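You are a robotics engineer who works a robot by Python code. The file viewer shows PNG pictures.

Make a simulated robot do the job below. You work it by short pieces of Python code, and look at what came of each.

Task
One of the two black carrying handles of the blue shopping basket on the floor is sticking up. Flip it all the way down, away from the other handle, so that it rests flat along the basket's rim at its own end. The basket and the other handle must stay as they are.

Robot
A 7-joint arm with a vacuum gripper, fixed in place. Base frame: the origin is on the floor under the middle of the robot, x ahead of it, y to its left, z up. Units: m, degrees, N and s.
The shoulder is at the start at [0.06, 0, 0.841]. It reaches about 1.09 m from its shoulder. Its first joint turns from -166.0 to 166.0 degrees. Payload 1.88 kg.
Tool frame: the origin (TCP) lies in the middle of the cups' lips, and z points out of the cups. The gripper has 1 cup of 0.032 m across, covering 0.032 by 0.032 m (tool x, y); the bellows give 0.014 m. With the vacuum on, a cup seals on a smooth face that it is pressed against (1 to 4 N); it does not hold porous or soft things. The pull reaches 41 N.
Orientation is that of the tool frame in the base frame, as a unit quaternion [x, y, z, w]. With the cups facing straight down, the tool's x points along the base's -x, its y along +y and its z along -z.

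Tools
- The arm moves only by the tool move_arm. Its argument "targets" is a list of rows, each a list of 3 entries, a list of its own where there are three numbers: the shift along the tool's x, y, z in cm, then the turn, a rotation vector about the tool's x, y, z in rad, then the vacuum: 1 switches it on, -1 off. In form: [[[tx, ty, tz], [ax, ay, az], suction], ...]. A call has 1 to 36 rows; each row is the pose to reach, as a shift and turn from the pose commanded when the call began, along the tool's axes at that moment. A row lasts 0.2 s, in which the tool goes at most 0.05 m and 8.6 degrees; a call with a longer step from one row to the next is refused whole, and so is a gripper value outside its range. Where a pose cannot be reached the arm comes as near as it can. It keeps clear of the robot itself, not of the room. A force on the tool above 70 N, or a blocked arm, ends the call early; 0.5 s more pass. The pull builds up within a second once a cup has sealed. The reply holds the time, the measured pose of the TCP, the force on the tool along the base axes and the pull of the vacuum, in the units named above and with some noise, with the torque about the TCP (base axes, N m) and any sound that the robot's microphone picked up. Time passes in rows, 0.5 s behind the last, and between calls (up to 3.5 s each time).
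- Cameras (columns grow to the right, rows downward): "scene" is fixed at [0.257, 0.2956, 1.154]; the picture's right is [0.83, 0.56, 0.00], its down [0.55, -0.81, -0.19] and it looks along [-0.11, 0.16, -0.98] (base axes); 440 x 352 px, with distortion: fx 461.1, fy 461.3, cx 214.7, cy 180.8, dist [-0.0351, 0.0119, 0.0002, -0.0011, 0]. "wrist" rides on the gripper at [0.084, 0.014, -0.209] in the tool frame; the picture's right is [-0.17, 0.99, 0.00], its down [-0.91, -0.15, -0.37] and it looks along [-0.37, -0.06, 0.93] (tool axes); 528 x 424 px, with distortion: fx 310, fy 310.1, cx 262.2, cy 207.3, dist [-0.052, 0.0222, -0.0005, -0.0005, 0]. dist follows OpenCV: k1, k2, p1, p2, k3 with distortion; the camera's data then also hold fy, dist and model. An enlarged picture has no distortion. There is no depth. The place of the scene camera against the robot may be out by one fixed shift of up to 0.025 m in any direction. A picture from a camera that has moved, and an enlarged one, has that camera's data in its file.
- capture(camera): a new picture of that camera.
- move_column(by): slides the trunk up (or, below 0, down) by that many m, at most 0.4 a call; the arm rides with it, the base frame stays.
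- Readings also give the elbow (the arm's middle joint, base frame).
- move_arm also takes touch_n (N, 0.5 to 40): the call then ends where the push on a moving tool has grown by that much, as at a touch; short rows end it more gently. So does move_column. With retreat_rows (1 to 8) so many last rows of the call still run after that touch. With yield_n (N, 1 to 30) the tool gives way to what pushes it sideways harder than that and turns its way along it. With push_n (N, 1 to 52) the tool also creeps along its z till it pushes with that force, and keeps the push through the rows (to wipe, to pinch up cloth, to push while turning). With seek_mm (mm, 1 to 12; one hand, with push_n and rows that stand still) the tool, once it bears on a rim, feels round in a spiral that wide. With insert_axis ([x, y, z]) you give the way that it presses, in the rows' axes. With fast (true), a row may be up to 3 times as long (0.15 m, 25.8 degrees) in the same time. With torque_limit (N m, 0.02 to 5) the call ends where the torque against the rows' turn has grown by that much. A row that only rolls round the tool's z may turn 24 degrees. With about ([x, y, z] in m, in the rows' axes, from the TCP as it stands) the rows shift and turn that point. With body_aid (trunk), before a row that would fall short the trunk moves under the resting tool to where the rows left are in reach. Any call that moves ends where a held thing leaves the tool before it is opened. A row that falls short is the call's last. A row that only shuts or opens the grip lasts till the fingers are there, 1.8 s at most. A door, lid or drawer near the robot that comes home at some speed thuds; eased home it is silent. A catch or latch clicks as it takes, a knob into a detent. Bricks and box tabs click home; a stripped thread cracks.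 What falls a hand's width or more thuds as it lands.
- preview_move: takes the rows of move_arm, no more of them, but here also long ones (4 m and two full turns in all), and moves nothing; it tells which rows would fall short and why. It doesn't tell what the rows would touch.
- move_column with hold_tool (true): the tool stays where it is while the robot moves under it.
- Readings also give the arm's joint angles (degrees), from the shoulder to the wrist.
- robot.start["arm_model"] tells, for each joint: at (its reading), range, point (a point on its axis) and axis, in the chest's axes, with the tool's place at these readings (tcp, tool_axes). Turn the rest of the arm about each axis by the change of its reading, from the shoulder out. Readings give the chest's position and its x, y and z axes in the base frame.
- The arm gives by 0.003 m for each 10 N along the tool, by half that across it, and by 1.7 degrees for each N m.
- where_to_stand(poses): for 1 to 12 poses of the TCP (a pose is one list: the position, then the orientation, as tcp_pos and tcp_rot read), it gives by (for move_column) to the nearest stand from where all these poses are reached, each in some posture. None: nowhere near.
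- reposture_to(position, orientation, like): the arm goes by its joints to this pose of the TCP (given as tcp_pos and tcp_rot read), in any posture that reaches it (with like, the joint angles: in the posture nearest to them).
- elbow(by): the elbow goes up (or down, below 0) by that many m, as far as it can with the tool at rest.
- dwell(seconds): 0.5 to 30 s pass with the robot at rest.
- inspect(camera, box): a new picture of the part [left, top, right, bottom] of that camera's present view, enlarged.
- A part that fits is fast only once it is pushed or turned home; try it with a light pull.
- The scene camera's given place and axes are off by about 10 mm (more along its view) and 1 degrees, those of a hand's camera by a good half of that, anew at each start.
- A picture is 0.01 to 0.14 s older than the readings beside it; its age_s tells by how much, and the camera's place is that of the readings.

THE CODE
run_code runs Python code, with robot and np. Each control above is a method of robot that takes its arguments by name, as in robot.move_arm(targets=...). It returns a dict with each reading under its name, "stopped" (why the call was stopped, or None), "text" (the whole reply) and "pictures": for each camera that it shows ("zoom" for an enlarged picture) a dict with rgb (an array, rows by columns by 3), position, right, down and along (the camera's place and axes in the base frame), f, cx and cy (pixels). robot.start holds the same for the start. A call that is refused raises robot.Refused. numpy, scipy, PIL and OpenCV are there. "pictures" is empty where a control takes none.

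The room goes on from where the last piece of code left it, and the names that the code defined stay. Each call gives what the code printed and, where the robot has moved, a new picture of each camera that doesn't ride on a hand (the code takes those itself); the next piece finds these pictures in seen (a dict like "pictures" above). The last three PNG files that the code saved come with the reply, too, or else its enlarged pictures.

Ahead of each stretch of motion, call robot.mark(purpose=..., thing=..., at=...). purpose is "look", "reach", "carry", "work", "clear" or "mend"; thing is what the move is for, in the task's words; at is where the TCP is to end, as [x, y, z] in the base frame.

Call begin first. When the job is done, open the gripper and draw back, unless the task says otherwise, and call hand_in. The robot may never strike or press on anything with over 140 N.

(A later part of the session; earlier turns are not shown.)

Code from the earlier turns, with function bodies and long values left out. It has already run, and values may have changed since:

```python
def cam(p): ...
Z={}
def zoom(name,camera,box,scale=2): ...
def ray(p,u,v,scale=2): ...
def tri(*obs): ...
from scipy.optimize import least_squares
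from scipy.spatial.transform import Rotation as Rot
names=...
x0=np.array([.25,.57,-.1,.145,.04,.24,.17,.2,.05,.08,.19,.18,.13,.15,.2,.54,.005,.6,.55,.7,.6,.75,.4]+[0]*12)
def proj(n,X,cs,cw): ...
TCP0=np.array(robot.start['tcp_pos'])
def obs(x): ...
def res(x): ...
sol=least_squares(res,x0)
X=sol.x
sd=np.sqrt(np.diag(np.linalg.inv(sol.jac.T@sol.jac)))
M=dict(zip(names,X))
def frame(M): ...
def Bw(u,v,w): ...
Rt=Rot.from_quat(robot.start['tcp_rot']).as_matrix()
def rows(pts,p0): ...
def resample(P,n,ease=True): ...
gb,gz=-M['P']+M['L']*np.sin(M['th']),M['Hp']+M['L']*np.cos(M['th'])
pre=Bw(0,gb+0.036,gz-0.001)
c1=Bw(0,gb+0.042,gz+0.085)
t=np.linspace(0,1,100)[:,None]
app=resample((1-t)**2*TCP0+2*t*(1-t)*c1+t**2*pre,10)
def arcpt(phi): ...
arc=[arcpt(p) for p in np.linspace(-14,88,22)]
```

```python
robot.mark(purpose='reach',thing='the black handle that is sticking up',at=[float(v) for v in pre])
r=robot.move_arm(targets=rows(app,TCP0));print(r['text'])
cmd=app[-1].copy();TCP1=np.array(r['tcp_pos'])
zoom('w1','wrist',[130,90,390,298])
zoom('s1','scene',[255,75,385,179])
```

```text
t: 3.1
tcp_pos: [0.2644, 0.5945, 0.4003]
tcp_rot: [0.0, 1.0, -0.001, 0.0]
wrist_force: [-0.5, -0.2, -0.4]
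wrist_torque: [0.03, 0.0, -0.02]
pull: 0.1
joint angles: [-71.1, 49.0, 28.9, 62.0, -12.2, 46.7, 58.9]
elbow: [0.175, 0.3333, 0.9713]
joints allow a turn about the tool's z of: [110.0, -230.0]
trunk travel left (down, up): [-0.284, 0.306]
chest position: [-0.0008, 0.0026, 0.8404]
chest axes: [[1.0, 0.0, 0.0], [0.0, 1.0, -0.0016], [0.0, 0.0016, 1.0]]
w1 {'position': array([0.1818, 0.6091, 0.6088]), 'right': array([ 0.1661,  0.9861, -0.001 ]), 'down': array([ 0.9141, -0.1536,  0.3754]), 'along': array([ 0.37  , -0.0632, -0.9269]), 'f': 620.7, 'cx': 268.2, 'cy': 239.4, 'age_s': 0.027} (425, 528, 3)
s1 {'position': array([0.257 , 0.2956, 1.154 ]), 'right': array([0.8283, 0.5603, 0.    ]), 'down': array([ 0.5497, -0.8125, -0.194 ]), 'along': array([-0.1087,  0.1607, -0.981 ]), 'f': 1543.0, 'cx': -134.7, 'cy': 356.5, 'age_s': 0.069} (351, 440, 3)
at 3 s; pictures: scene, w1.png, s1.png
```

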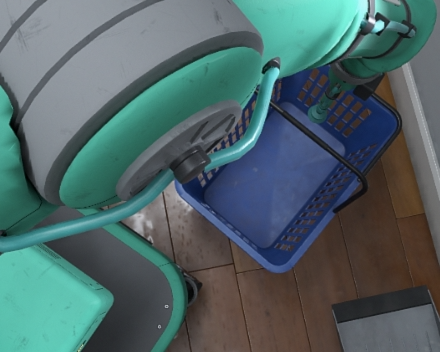

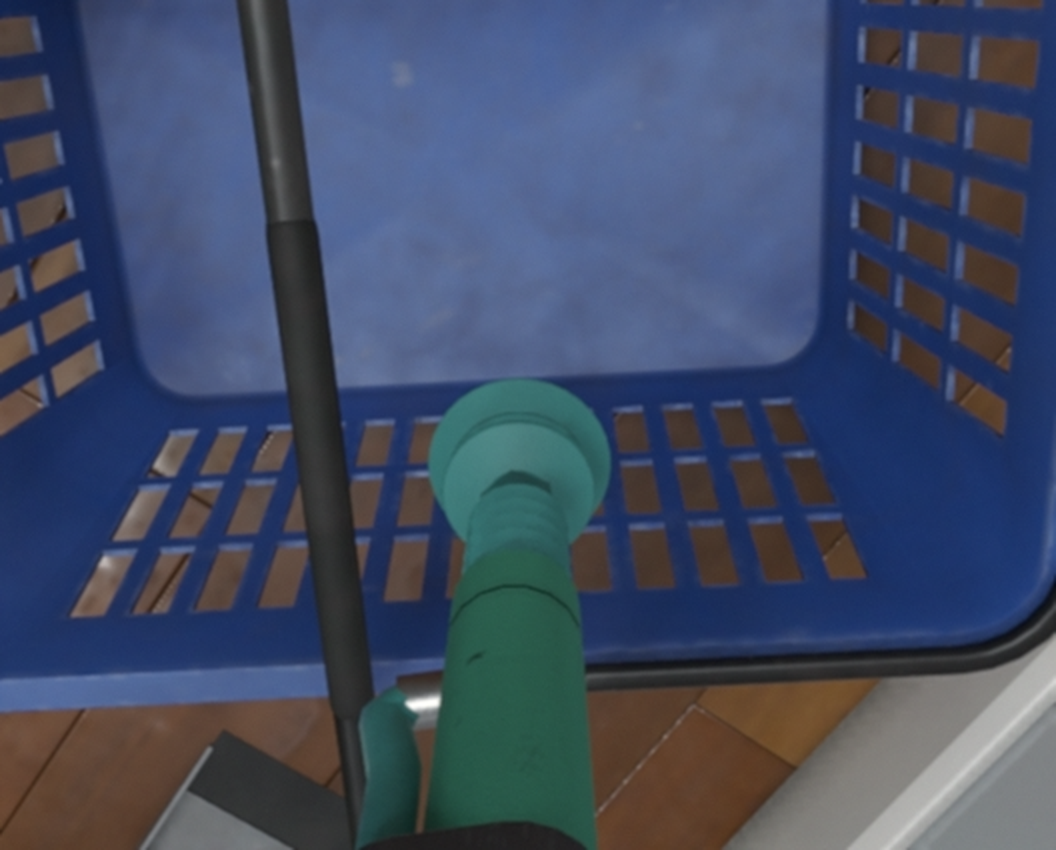

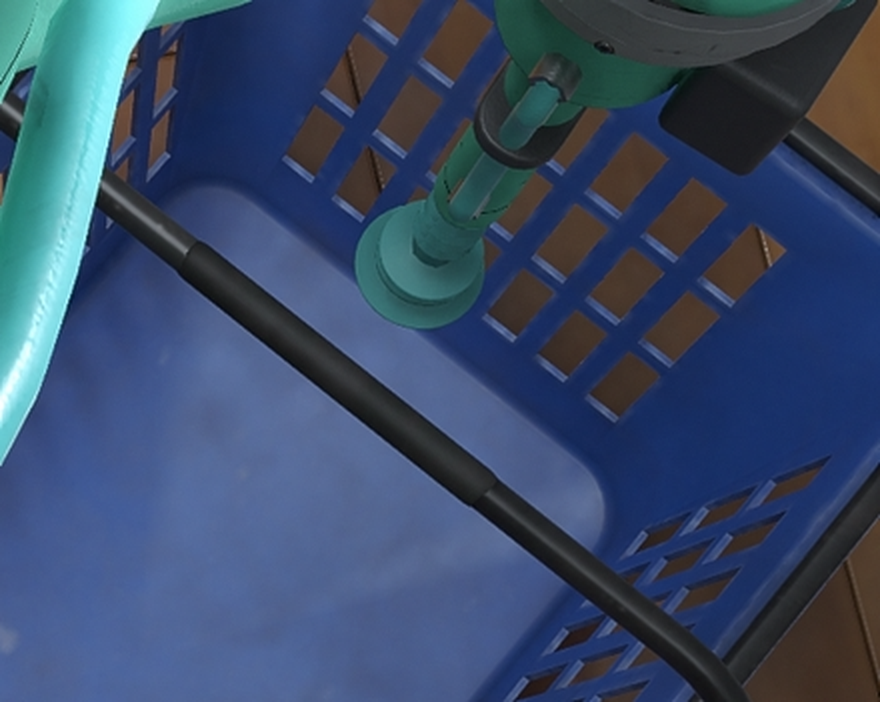

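```python
obs0=obs
def obs(x):
    o=obs0(x)
    o[4][1].append(('w1',292,226,2));o[5][1].append(('w1',352,711,3))
    o[9][1].append(('w1',1004,437,2))
    o[12][1].append(('w1',70,618,2));o[13][1].append(('w1',868,578,2))
    o[15][1].append(('w1',402,74,3));o[16][1].append(('w1',696,706,2));o[17][1].append(('w1',795,767,2));o[18][1].append(('w1',223,730,2))
    o.append((TCP1,[('s1',420,266,3),('w1',520,463,3)]))
    return o
sol=least_squares(res,X);X=sol.x
sd=np.sqrt(np.diag(np.linalg.inv(sol.jac.T@sol.jac)))
for n,v,s in list(zip(names,X,sd))[:9]: print(n,round(v,4),round(s,4))
print(sol.cost,res(X).round(1),X[-12:].round(4))
M=dict(zip(names,X))
gb,gz=-M['P']+M['L']*np.sin(M['th']),M['Hp']+M['L']*np.cos(M['th'])
print(Bw(0,gb,gz),TCP1,cmd)
print(robot.capture(camera='wrist')['text'])
```

```text
cx 0.261 0.0005
cy 0.5469 0.0009
yaw -0.0998 0.0039
W 0.1454 0.0007
P 0.04 0.0005
Hp 0.2322 0.0015
L 0.1696 0.0011
th 0.2849 0.006
G 0.0477 0.0003
13355.001716252658 [ 1.200e+00  8.000e-01 -2.700e+00 -4.000e-01  1.000e-01  5.700e+00
 -2.100e+00  3.000e-01  0.000e+00  1.500e+00 -4.300e+00  1.800e+00
 -3.800e+00  3.000e-01 -9.000e-01 -6.000e-01  2.700e+00  1.000e-01
 -5.300e+00 -3.700e+00  4.000e-01 -5.600e+00  3.200e+00  2.000e-01
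 -2.300e+00 -8.300e+00 -3.700e+00 -7.000e-01  1.700e+00  1.900e+00
 -1.700e+00 -8.000e-01  1.200e+00  3.800e+00 -2.300e+00  2.400e+00
  5.100e+00  2.100e+00  1.200e+00 -4.400e+00  3.300e+00  4.900e+00
 -8.400e+00 -1.000e-01  1.900e+00 -1.500e+00  1.200e+00 -4.300e+00
  1.340e+01  3.600e+00 -3.000e-01 -3.200e+00 -5.000e-01 -7.100e+00
  8.000e+00 -2.500e+00  2.000e+00  3.300e+00 -7.800e+00  9.000e-01
  5.300e+00  9.800e+00  5.500e+00  2.300e+00  1.200e+00 -2.000e+00
 -3.600e+00 -2.800e+00  7.600e+00 -3.800e+00 -1.000e+00 -6.000e-01
 -7.700e+00 -4.500e+00  6.000e+00 -6.100e+00 -2.400e+00  3.000e-01
 -7.000e+00 -2.600e+00 -4.560e+01  1.340e+01 -5.900e+01 -2.920e+01
  1.176e+02  6.890e+01 -6.300e+00  2.100e+00 -8.000e-01  4.100e+00
  3.200e+00 -8.000e+00  1.200e+00  1.200e+00  1.000e+00  8.000e-01
  1.100e+00 -3.300e+00  8.000e-01 -8.000e-01 -0.000e+00  1.800e+00
  4.000e-01 -4.500e+00 -4.000e-01  9.000e-01  4.000e-01] [ 0.0176  0.0136  0.0203 -0.0553  0.013  -0.0128 -0.0002  0.0106  0.0022
 -0.045  -0.004   0.0093]
[0.26178879 0.55459915 0.39500384] [0.2644 0.5945 0.4003] [0.26650873 0.59555751 0.40057748]
taken
at 3 s; pictures: none, as the robot has not moved
```

```python
obs1=obs
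def obs(x):
    o=obs1(x);o[18][1].pop();return o
sol=least_squares(res,x0);X=sol.x
sd=np.sqrt(np.diag(np.linalg.inv(sol.jac.T@sol.jac)))
for n,v,s in list(zip(names,X,sd))[:9]: print(n,round(v,4),round(s,4))
print(sol.cost,abs(res(X)).max(),X[-12:].round(4))
M=dict(zip(names,X))
gb,gz=-M['P']+M['L']*np.sin(M['th']),M['Hp']+M['L']*np.cos(M['th'])
print(Bw(0,gb,gz),TCP1,cmd)
```

```text
cx 0.2636 0.0005
cy 0.5633 0.0008
yaw -0.123 0.0039
W 0.1428 0.0007
P 0.0406 0.0005
Hp 0.2386 0.0015
L 0.1658 0.0011
th 0.2154 0.0059
G 0.0468 0.0003
23.831531045812117 1.8068144677135933 [-0.0056 -0.0051 -0.0081 -0.0139 -0.0171 -0.0139  0.0036  0.0018 -0.0018
  0.0019 -0.0033 -0.0124]
[0.26295424 0.55821778 0.40057606] [0.2644 0.5945 0.4003] [0.26650873 0.59555751 0.40057748]
at 3 s; pictures: none, as the robot has not moved
```

```python
P1=[cmd]+[arcpt(p) for p in np.linspace(-14,22,40)]
seg=resample(P1,11)
robot.mark(purpose='work',thing='the black handle that is sticking up',at=[float(v) for v in arcpt(88)])
r=robot.move_arm(targets=rows(seg,cmd));print(r['text'])
cmd=seg[-1].copy();print(cmd)
zoom('w2','wrist',[80,40,480,360])
zoom('s2','scene',[170,80,420,280])
```

```text
t: 5.6
tcp_pos: [0.2519, 0.4766, 0.3933]
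tcp_rot: [0.0, 1.0, -0.001, 0.0]
wrist_force: [0.0, 0.4, 0.2]
wrist_torque: [-0.02, -0.04, 0.01]
pull: 0.0
joint angles: [-68.0, 33.0, 40.4, 80.5, -7.7, 30.1, 60.3]
elbow: [0.1755, 0.2857, 1.0251]
joints allow a turn about the tool's z of: [110.0, -230.0]
trunk travel left (down, up): [-0.284, 0.306]
chest position: [-0.0008, 0.0024, 0.8404]
chest axes: [[1.0, 0.0, 0.0], [0.0, 1.0, -0.0014], [0.0, 0.0014, 1.0]]
[0.25297099 0.47745219 0.39190313]
w2 {'position': array([0.1694, 0.4914, 0.6033]), 'right': array([ 1.662e-01,  9.861e-01, -7.000e-04]), 'down': array([ 0.9145, -0.1538,  0.3742]), 'along': array([ 0.3689, -0.0628, -0.9273]), 'f': 398.5, 'cx': 239.7, 'cy': 221.9, 'age_s': 0.034} (425, 528, 3)
s2 {'position': array([0.257 , 0.2956, 1.154 ]), 'right': array([0.8283, 0.5603, 0.    ]), 'down': array([ 0.5497, -0.8125, -0.194 ]), 'along': array([-0.1087,  0.1607, -0.981 ]), 'f': 801.6, 'cx': 78.5, 'cy': 176.7, 'age_s': 0.042} (351, 440, 3)
at 6 s; pictures: scene, w2.png, s2.png
```

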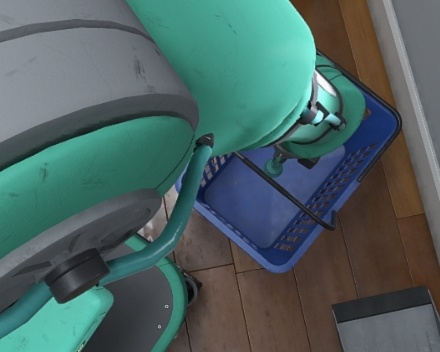

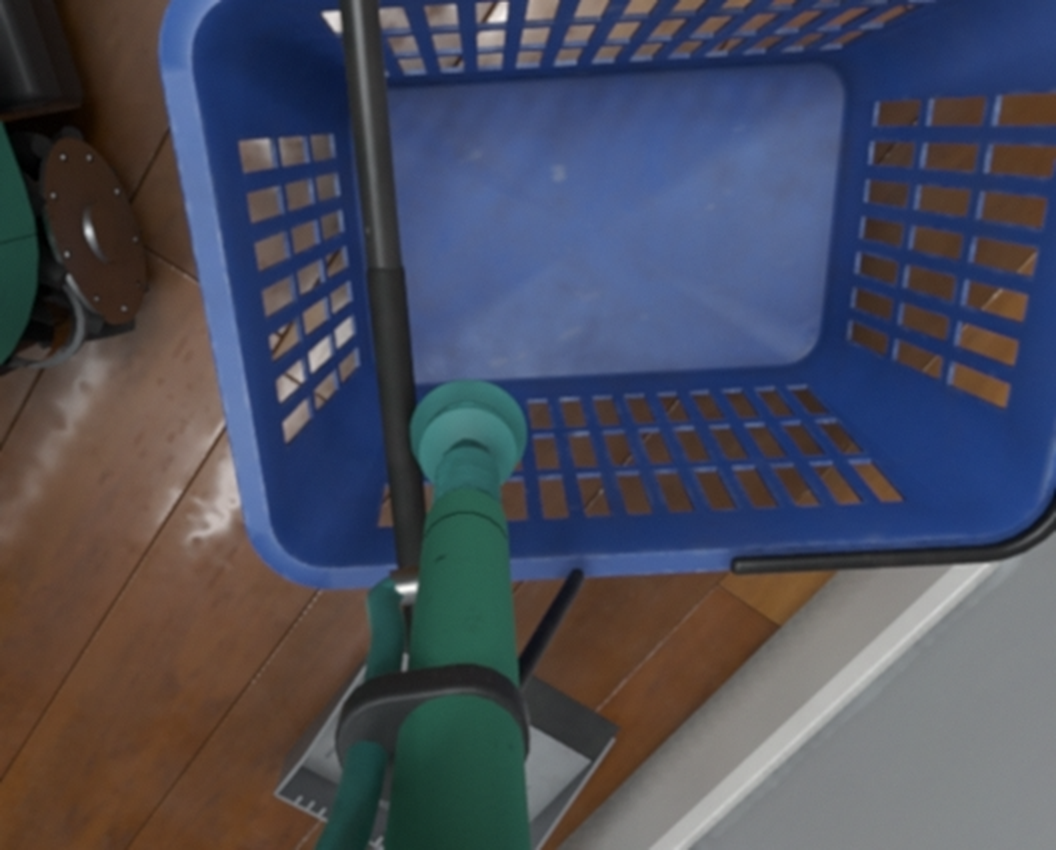

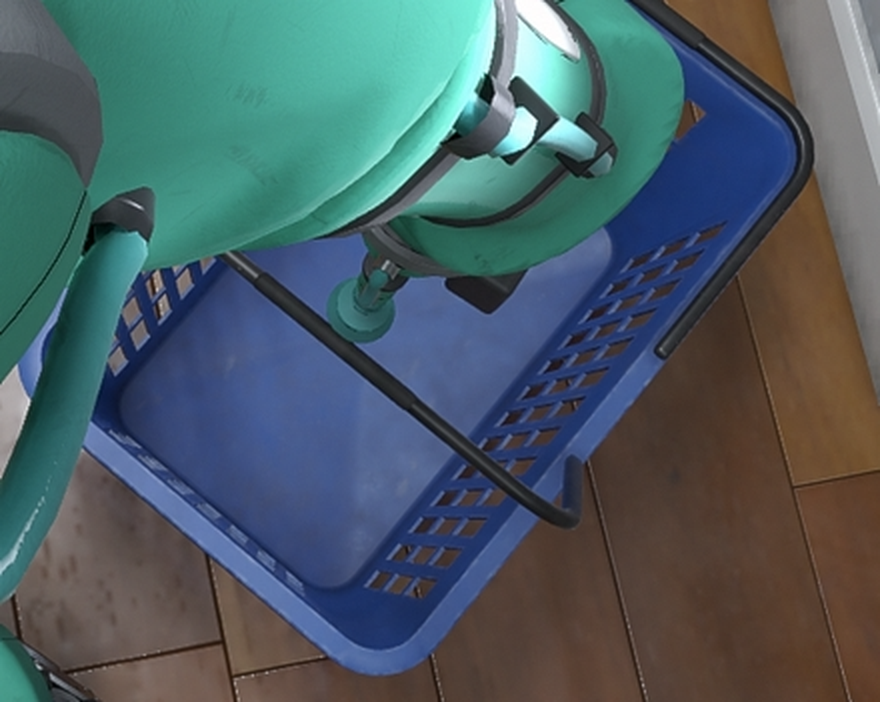

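```python
def arcpt(phi):
    d=np.interp(phi,[22,35,55,75,90],[.0005,-.001,-.006,-.011,-.013])
    r=M['L']-d;p=np.radians(phi)
    return Bw(0,-M['P']-r*np.sin(p)+0.016,M['Hp']+r*np.cos(p))
seg=resample([cmd]+[arcpt(p) for p in np.linspace(24,82,60)],15)
r=robot.move_arm(targets=rows(seg,cmd));print(r['text'])
cmd=seg[-1].copy();print(cmd)
zoom('w3','wrist',[80,40,480,360])
zoom('s3','scene',[190,170,350,298])
```

```text
t: 9.0
tcp_pos: [0.2397, 0.3668, 0.2637]
tcp_rot: [0.0, 1.0, -0.001, 0.0]
wrist_force: [-0.3, 0.6, -0.2]
wrist_torque: [0.02, -0.02, -0.02]
pull: 0.1
joint angles: [-64.0, 39.8, 52.3, 81.3, -2.1, 7.7, 62.3]
elbow: [0.2013, 0.2939, 0.9461]
joints allow a turn about the tool's z of: [110.0, -360.0]
trunk travel left (down, up): [-0.284, 0.306]
chest position: [-0.0008, 0.0023, 0.8404]
chest axes: [[1.0, 0.0, -0.0001], [0.0, 1.0, -0.0013], [0.0001, 0.0013, 1.0]]
[0.23897752 0.36424352 0.26334244]
w3 {'position': array([0.1561, 0.3807, 0.4727]), 'right': array([ 0.1667,  0.986 , -0.0029]), 'down': array([ 0.9147, -0.1536,  0.3738]), 'along': array([ 0.3681, -0.0651, -0.9275]), 'f': 398.5, 'cx': 239.7, 'cy': 221.9, 'age_s': 0.029} (425, 528, 3)
s3 {'position': array([0.257 , 0.2956, 1.154 ]), 'right': array([0.8283, 0.5603, 0.    ]), 'down': array([ 0.5497, -0.8125, -0.194 ]), 'along': array([-0.1087,  0.1607, -0.981 ]), 'f': 1257.2, 'cx': 68.1, 'cy': 29.4, 'age_s': 0.038} (351, 440, 3)
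at 9 s; pictures: scene, w3.png, s3.png
```

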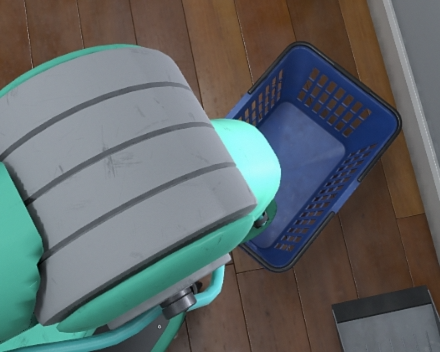

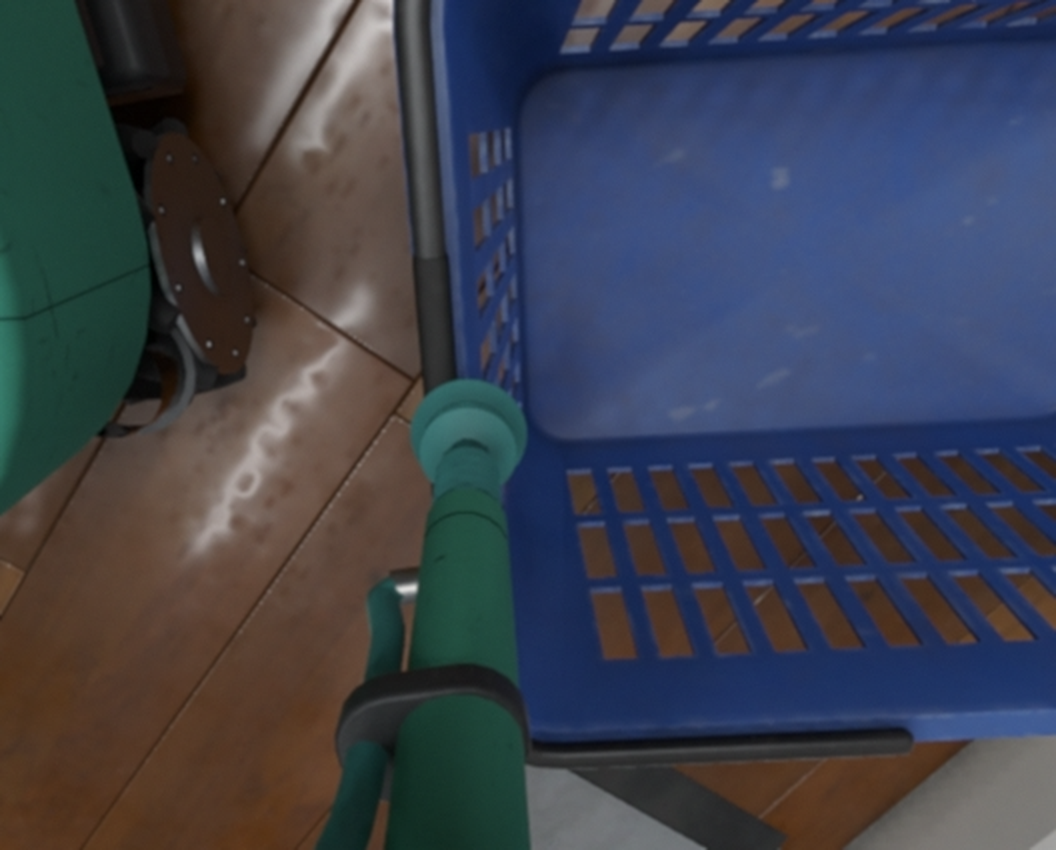

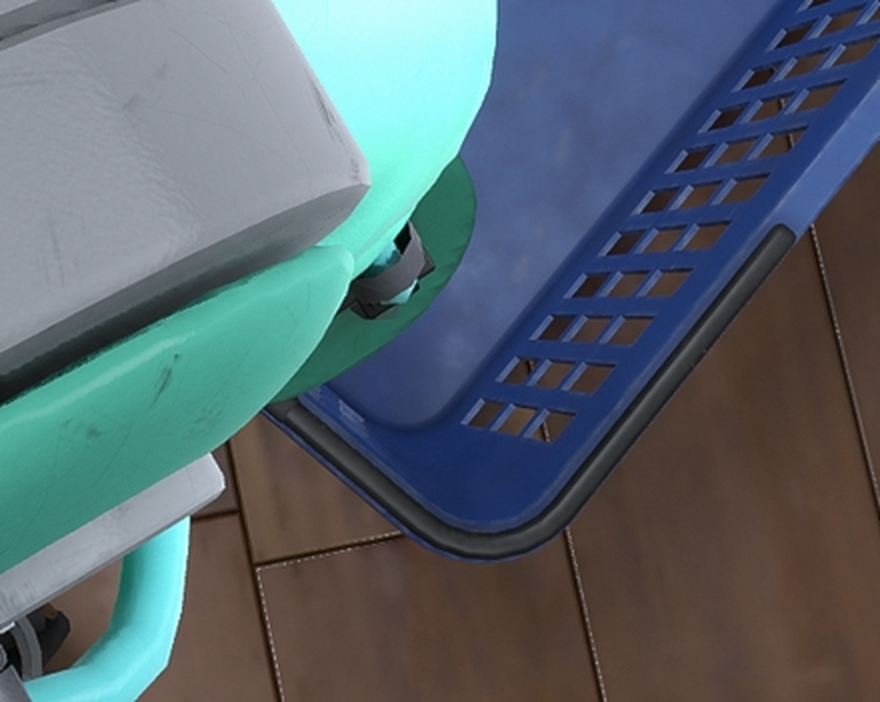

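```python
cs,cw=X[-12:-6],X[-6:]
for phi in (80,83,86,88,90,92):
    p=np.radians(phi);v,w=-M['P']-M['L']*np.sin(p),M['Hp']+M['L']*np.cos(p)
    print(phi,proj('w3',Bw(-M['G'],v,w),cs,cw)[0].round(1),proj('s3',Bw(M['G'],v,w),cs,cw)[0].round(1), proj('w3',Bw(M['W'],-M['P']-.13*np.sin(p),M['Hp']+.13*np.cos(p)),cs,cw)[0].round(1))
print(proj('w3',Bw(M['W'],-M['P'],M['Hp']),cs,cw)[0],proj('w3',Bw(M['A'],-M['B'],M['Hh']),cs,cw)[0])
zoom('w4','wrist',[270,240,528,424])
zoom('w5','wrist',[190,0,400,168])
```

```text
80 [442.  268.6] [303.8 397.2] [584.3 807.8]
83 [438.6 263.3] [299.7 401. ] [579.2 792.8]
86 [437.1 258.2] [296.5 403.8] [575.3 778.4]
88 [437. 255.] [294.8 405. ] [573.3 769. ]
90 [437.7 251.8] [293.5 405.9] [571.8 759.9]
92 [439.  248.8] [292.6 406.2] [570.7 751. ]
[922.13432078 744.54415614] [608.17295327 656.66809126]
w4 {'position': array([0.1561, 0.3807, 0.4727]), 'right': array([ 0.1667,  0.986 , -0.0029]), 'down': array([ 0.9147, -0.1536,  0.3738]), 'along': array([ 0.3681, -0.0651, -0.9275]), 'f': 613.4, 'cx': -15.5, 'cy': -22.1, 'age_s': 0.029} (425, 528, 3)
w5 {'position': array([0.1561, 0.3807, 0.4727]), 'right': array([ 0.1667,  0.986 , -0.0029]), 'down': array([ 0.9147, -0.1536,  0.3738]), 'along': array([ 0.3681, -0.0651, -0.9275]), 'f': 761.3, 'cx': 180.6, 'cy': 521.5, 'age_s': 0.029} (425, 528, 3)
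at 9 s; pictures: w4.png, w5.png
```

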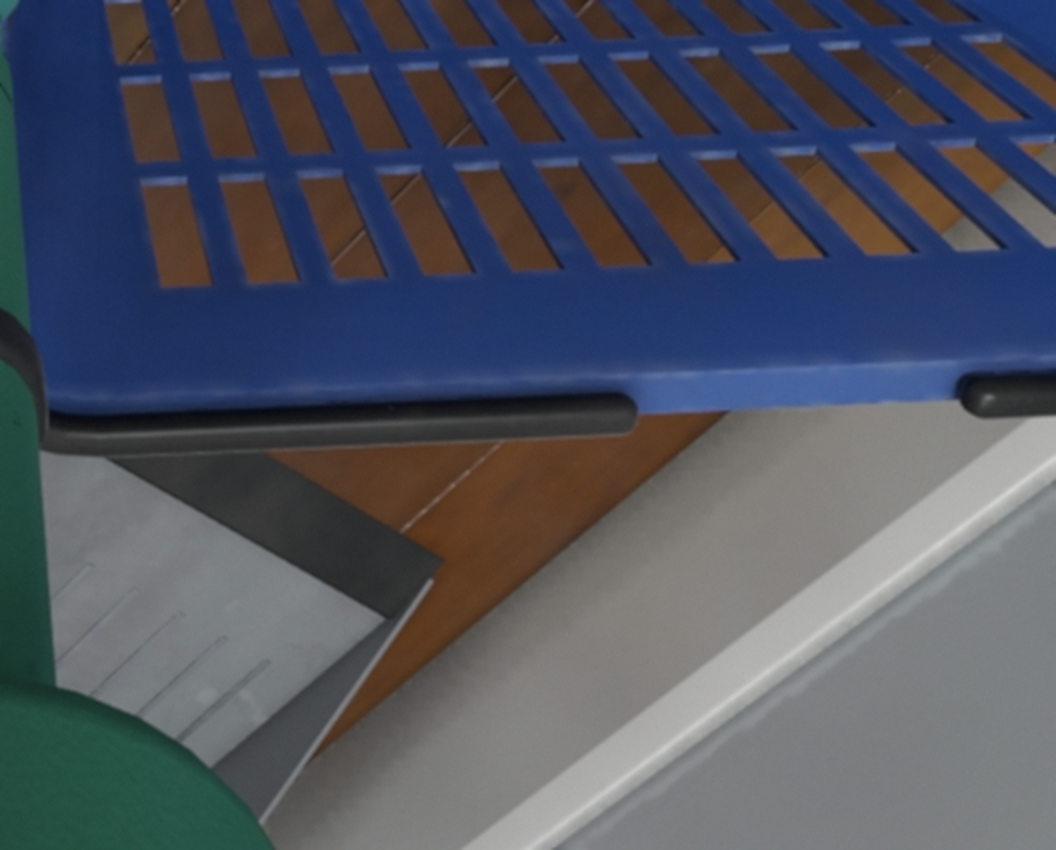

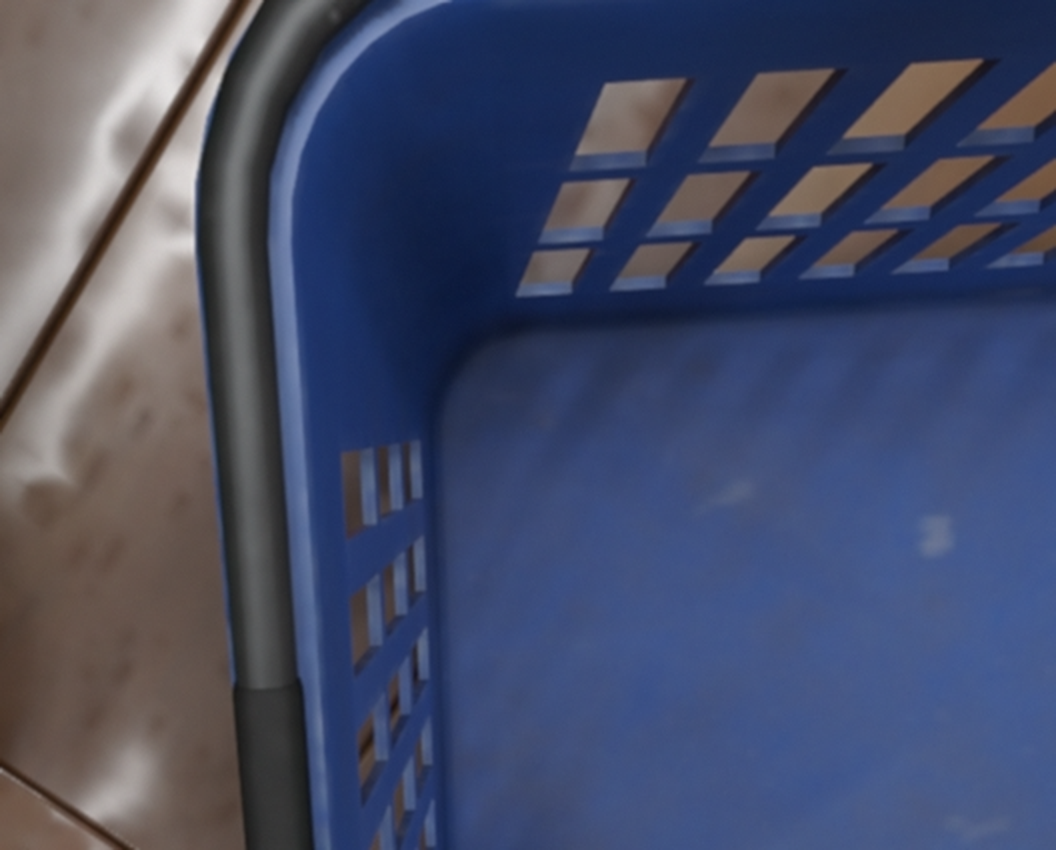

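```python
end=np.array([0.225,0.40,0.48])
robot.mark(purpose='clear',thing='the black handle, now flat on the rim',at=[float(v) for v in end])
seg=resample([cmd,end],8)
r=robot.move_arm(targets=rows(seg,cmd));print(r['text']);cmd=end
zoom('w6','wrist',[190,30,528,330])
zoom('s6','scene',[280,40,420,152])
zoom('s7','scene',[310,150,400,222])
import cv2
for a_,b_,sl in(('sh','s6',np.s_[100:290,200:400]),):
    g=lambda n:np.float32(Z[n]['rgb'][sl][...,2])-np.float32(Z[n]['rgb'][sl][...,0])
    print(cv2.phaseCorrelate(g(a_),g(b_)))
for phi in (86,88,90,92):
    p=np.radians(phi);v,w=-M['P']-M['L']*np.sin(p),M['Hp']+M['L']*np.cos(p)
    print(phi,proj('w6',Bw(-M['G'],v,w),cs,cw)[0].round(1))
```

```text
t: 11.1
tcp_pos: [0.2241, 0.3981, 0.4778]
tcp_rot: [0.0, 1.0, -0.001, 0.0]
wrist_force: [-0.1, 0.3, 0.3]
wrist_torque: [0.02, 0.02, -0.03]
pull: 0.0
joint angles: [-67.6, 12.9, 42.6, 98.9, -7.7, 29.7, 60.1]
elbow: [0.15, 0.213, 1.1133]
joints allow a turn about the tool's z of: [110.0, -230.0]
trunk travel left (down, up): [-0.284, 0.306]
chest position: [-0.0008, 0.0022, 0.8404]
chest axes: [[1.0, 0.0, 0.0001], [0.0, 1.0, -0.0012], [-0.0001, 0.0012, 1.0]]
w6 {'position': array([0.1418, 0.4138, 0.6879]), 'right': array([ 0.167 ,  0.9859, -0.0015]), 'down': array([ 0.9142, -0.1543,  0.3746]), 'along': array([ 0.3692, -0.064 , -0.9271]), 'f': 425.9, 'cx': 142.4, 'cy': 250.8, 'age_s': 0.043} (425, 528, 3)
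s6 {'position': array([0.257 , 0.2956, 1.154 ]), 'right': array([0.8283, 0.5603, 0.    ]), 'down': array([ 0.5497, -0.8125, -0.194 ]), 'along': array([-0.1087,  0.1607, -0.981 ]), 'f': 1425.5, 'cx': -202.0, 'cy': 439.6, 'age_s': 0.085} (351, 440, 3)
s7 {'position': array([0.257 , 0.2956, 1.154 ]), 'right': array([0.8283, 0.5603, 0.    ]), 'down': array([ 0.5497, -0.8125, -0.194 ]), 'along': array([-0.1087,  0.1607, -0.981 ]), 'f': 2226.3, 'cx': -461.1, 'cy': 149.9, 'age_s': 0.085} (351, 440, 3)
((-0.004634054607606686, -0.013213308253227751), 1.0371594466765721)
86 [200.6 274. ]
88 [201.  272.5]
90 [201.9 271.1]
92 [203.1 269.7]
at 11 s; pictures: scene, w6.png, s6.png, s7.png
```

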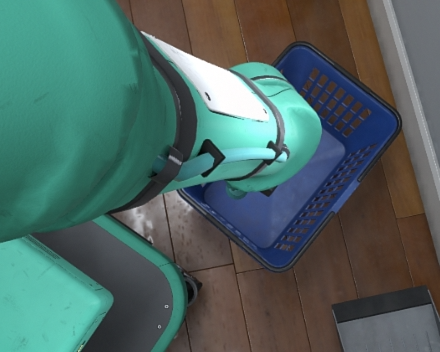

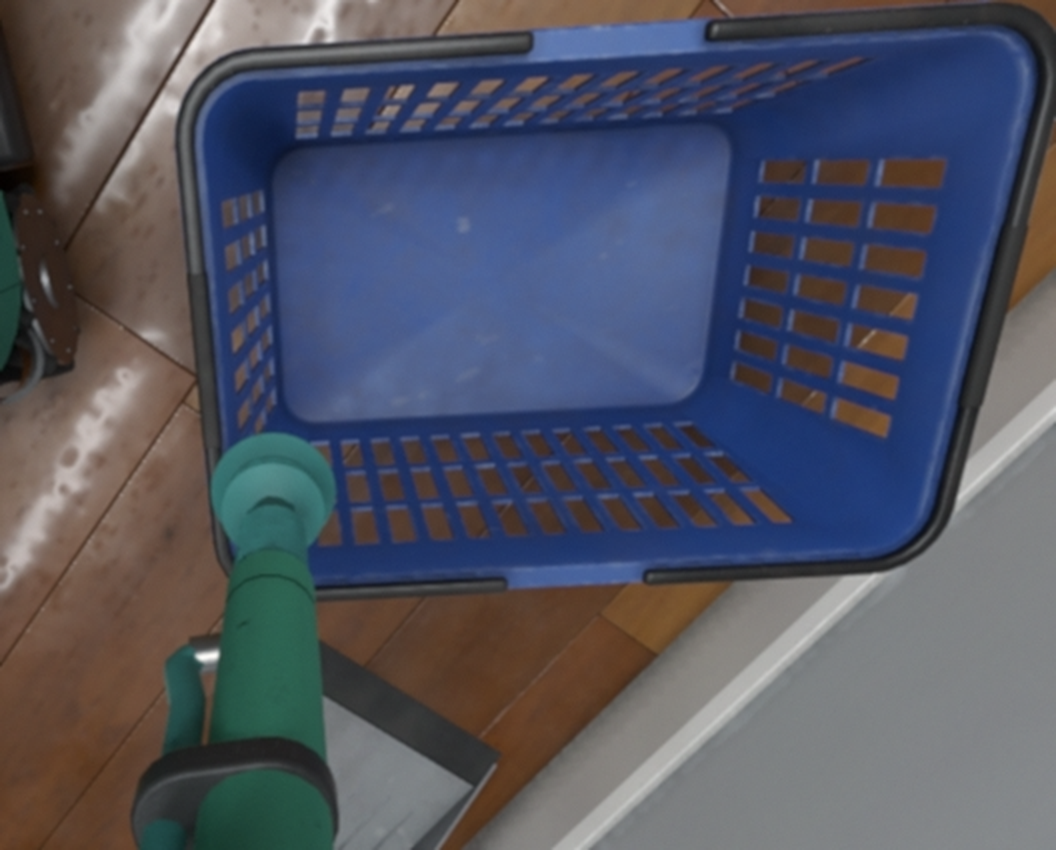

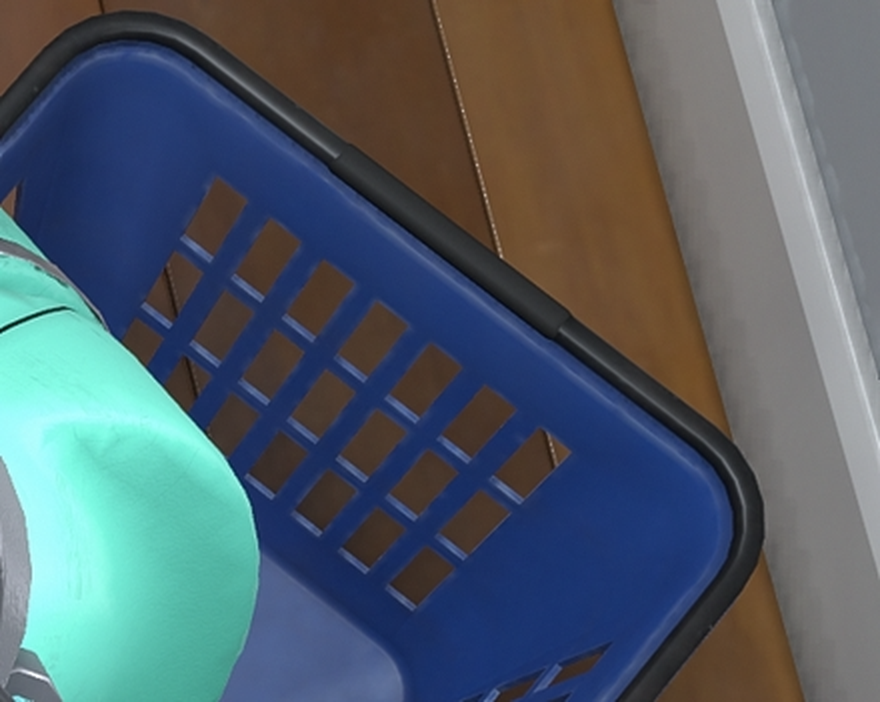

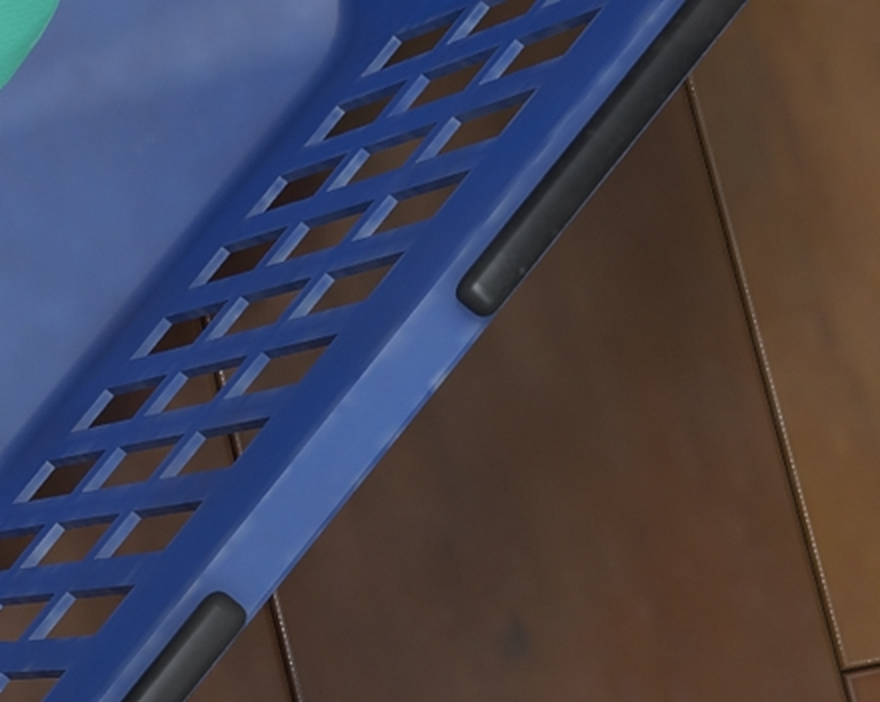

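Request:
hand_in()

```text
Handed in.
```

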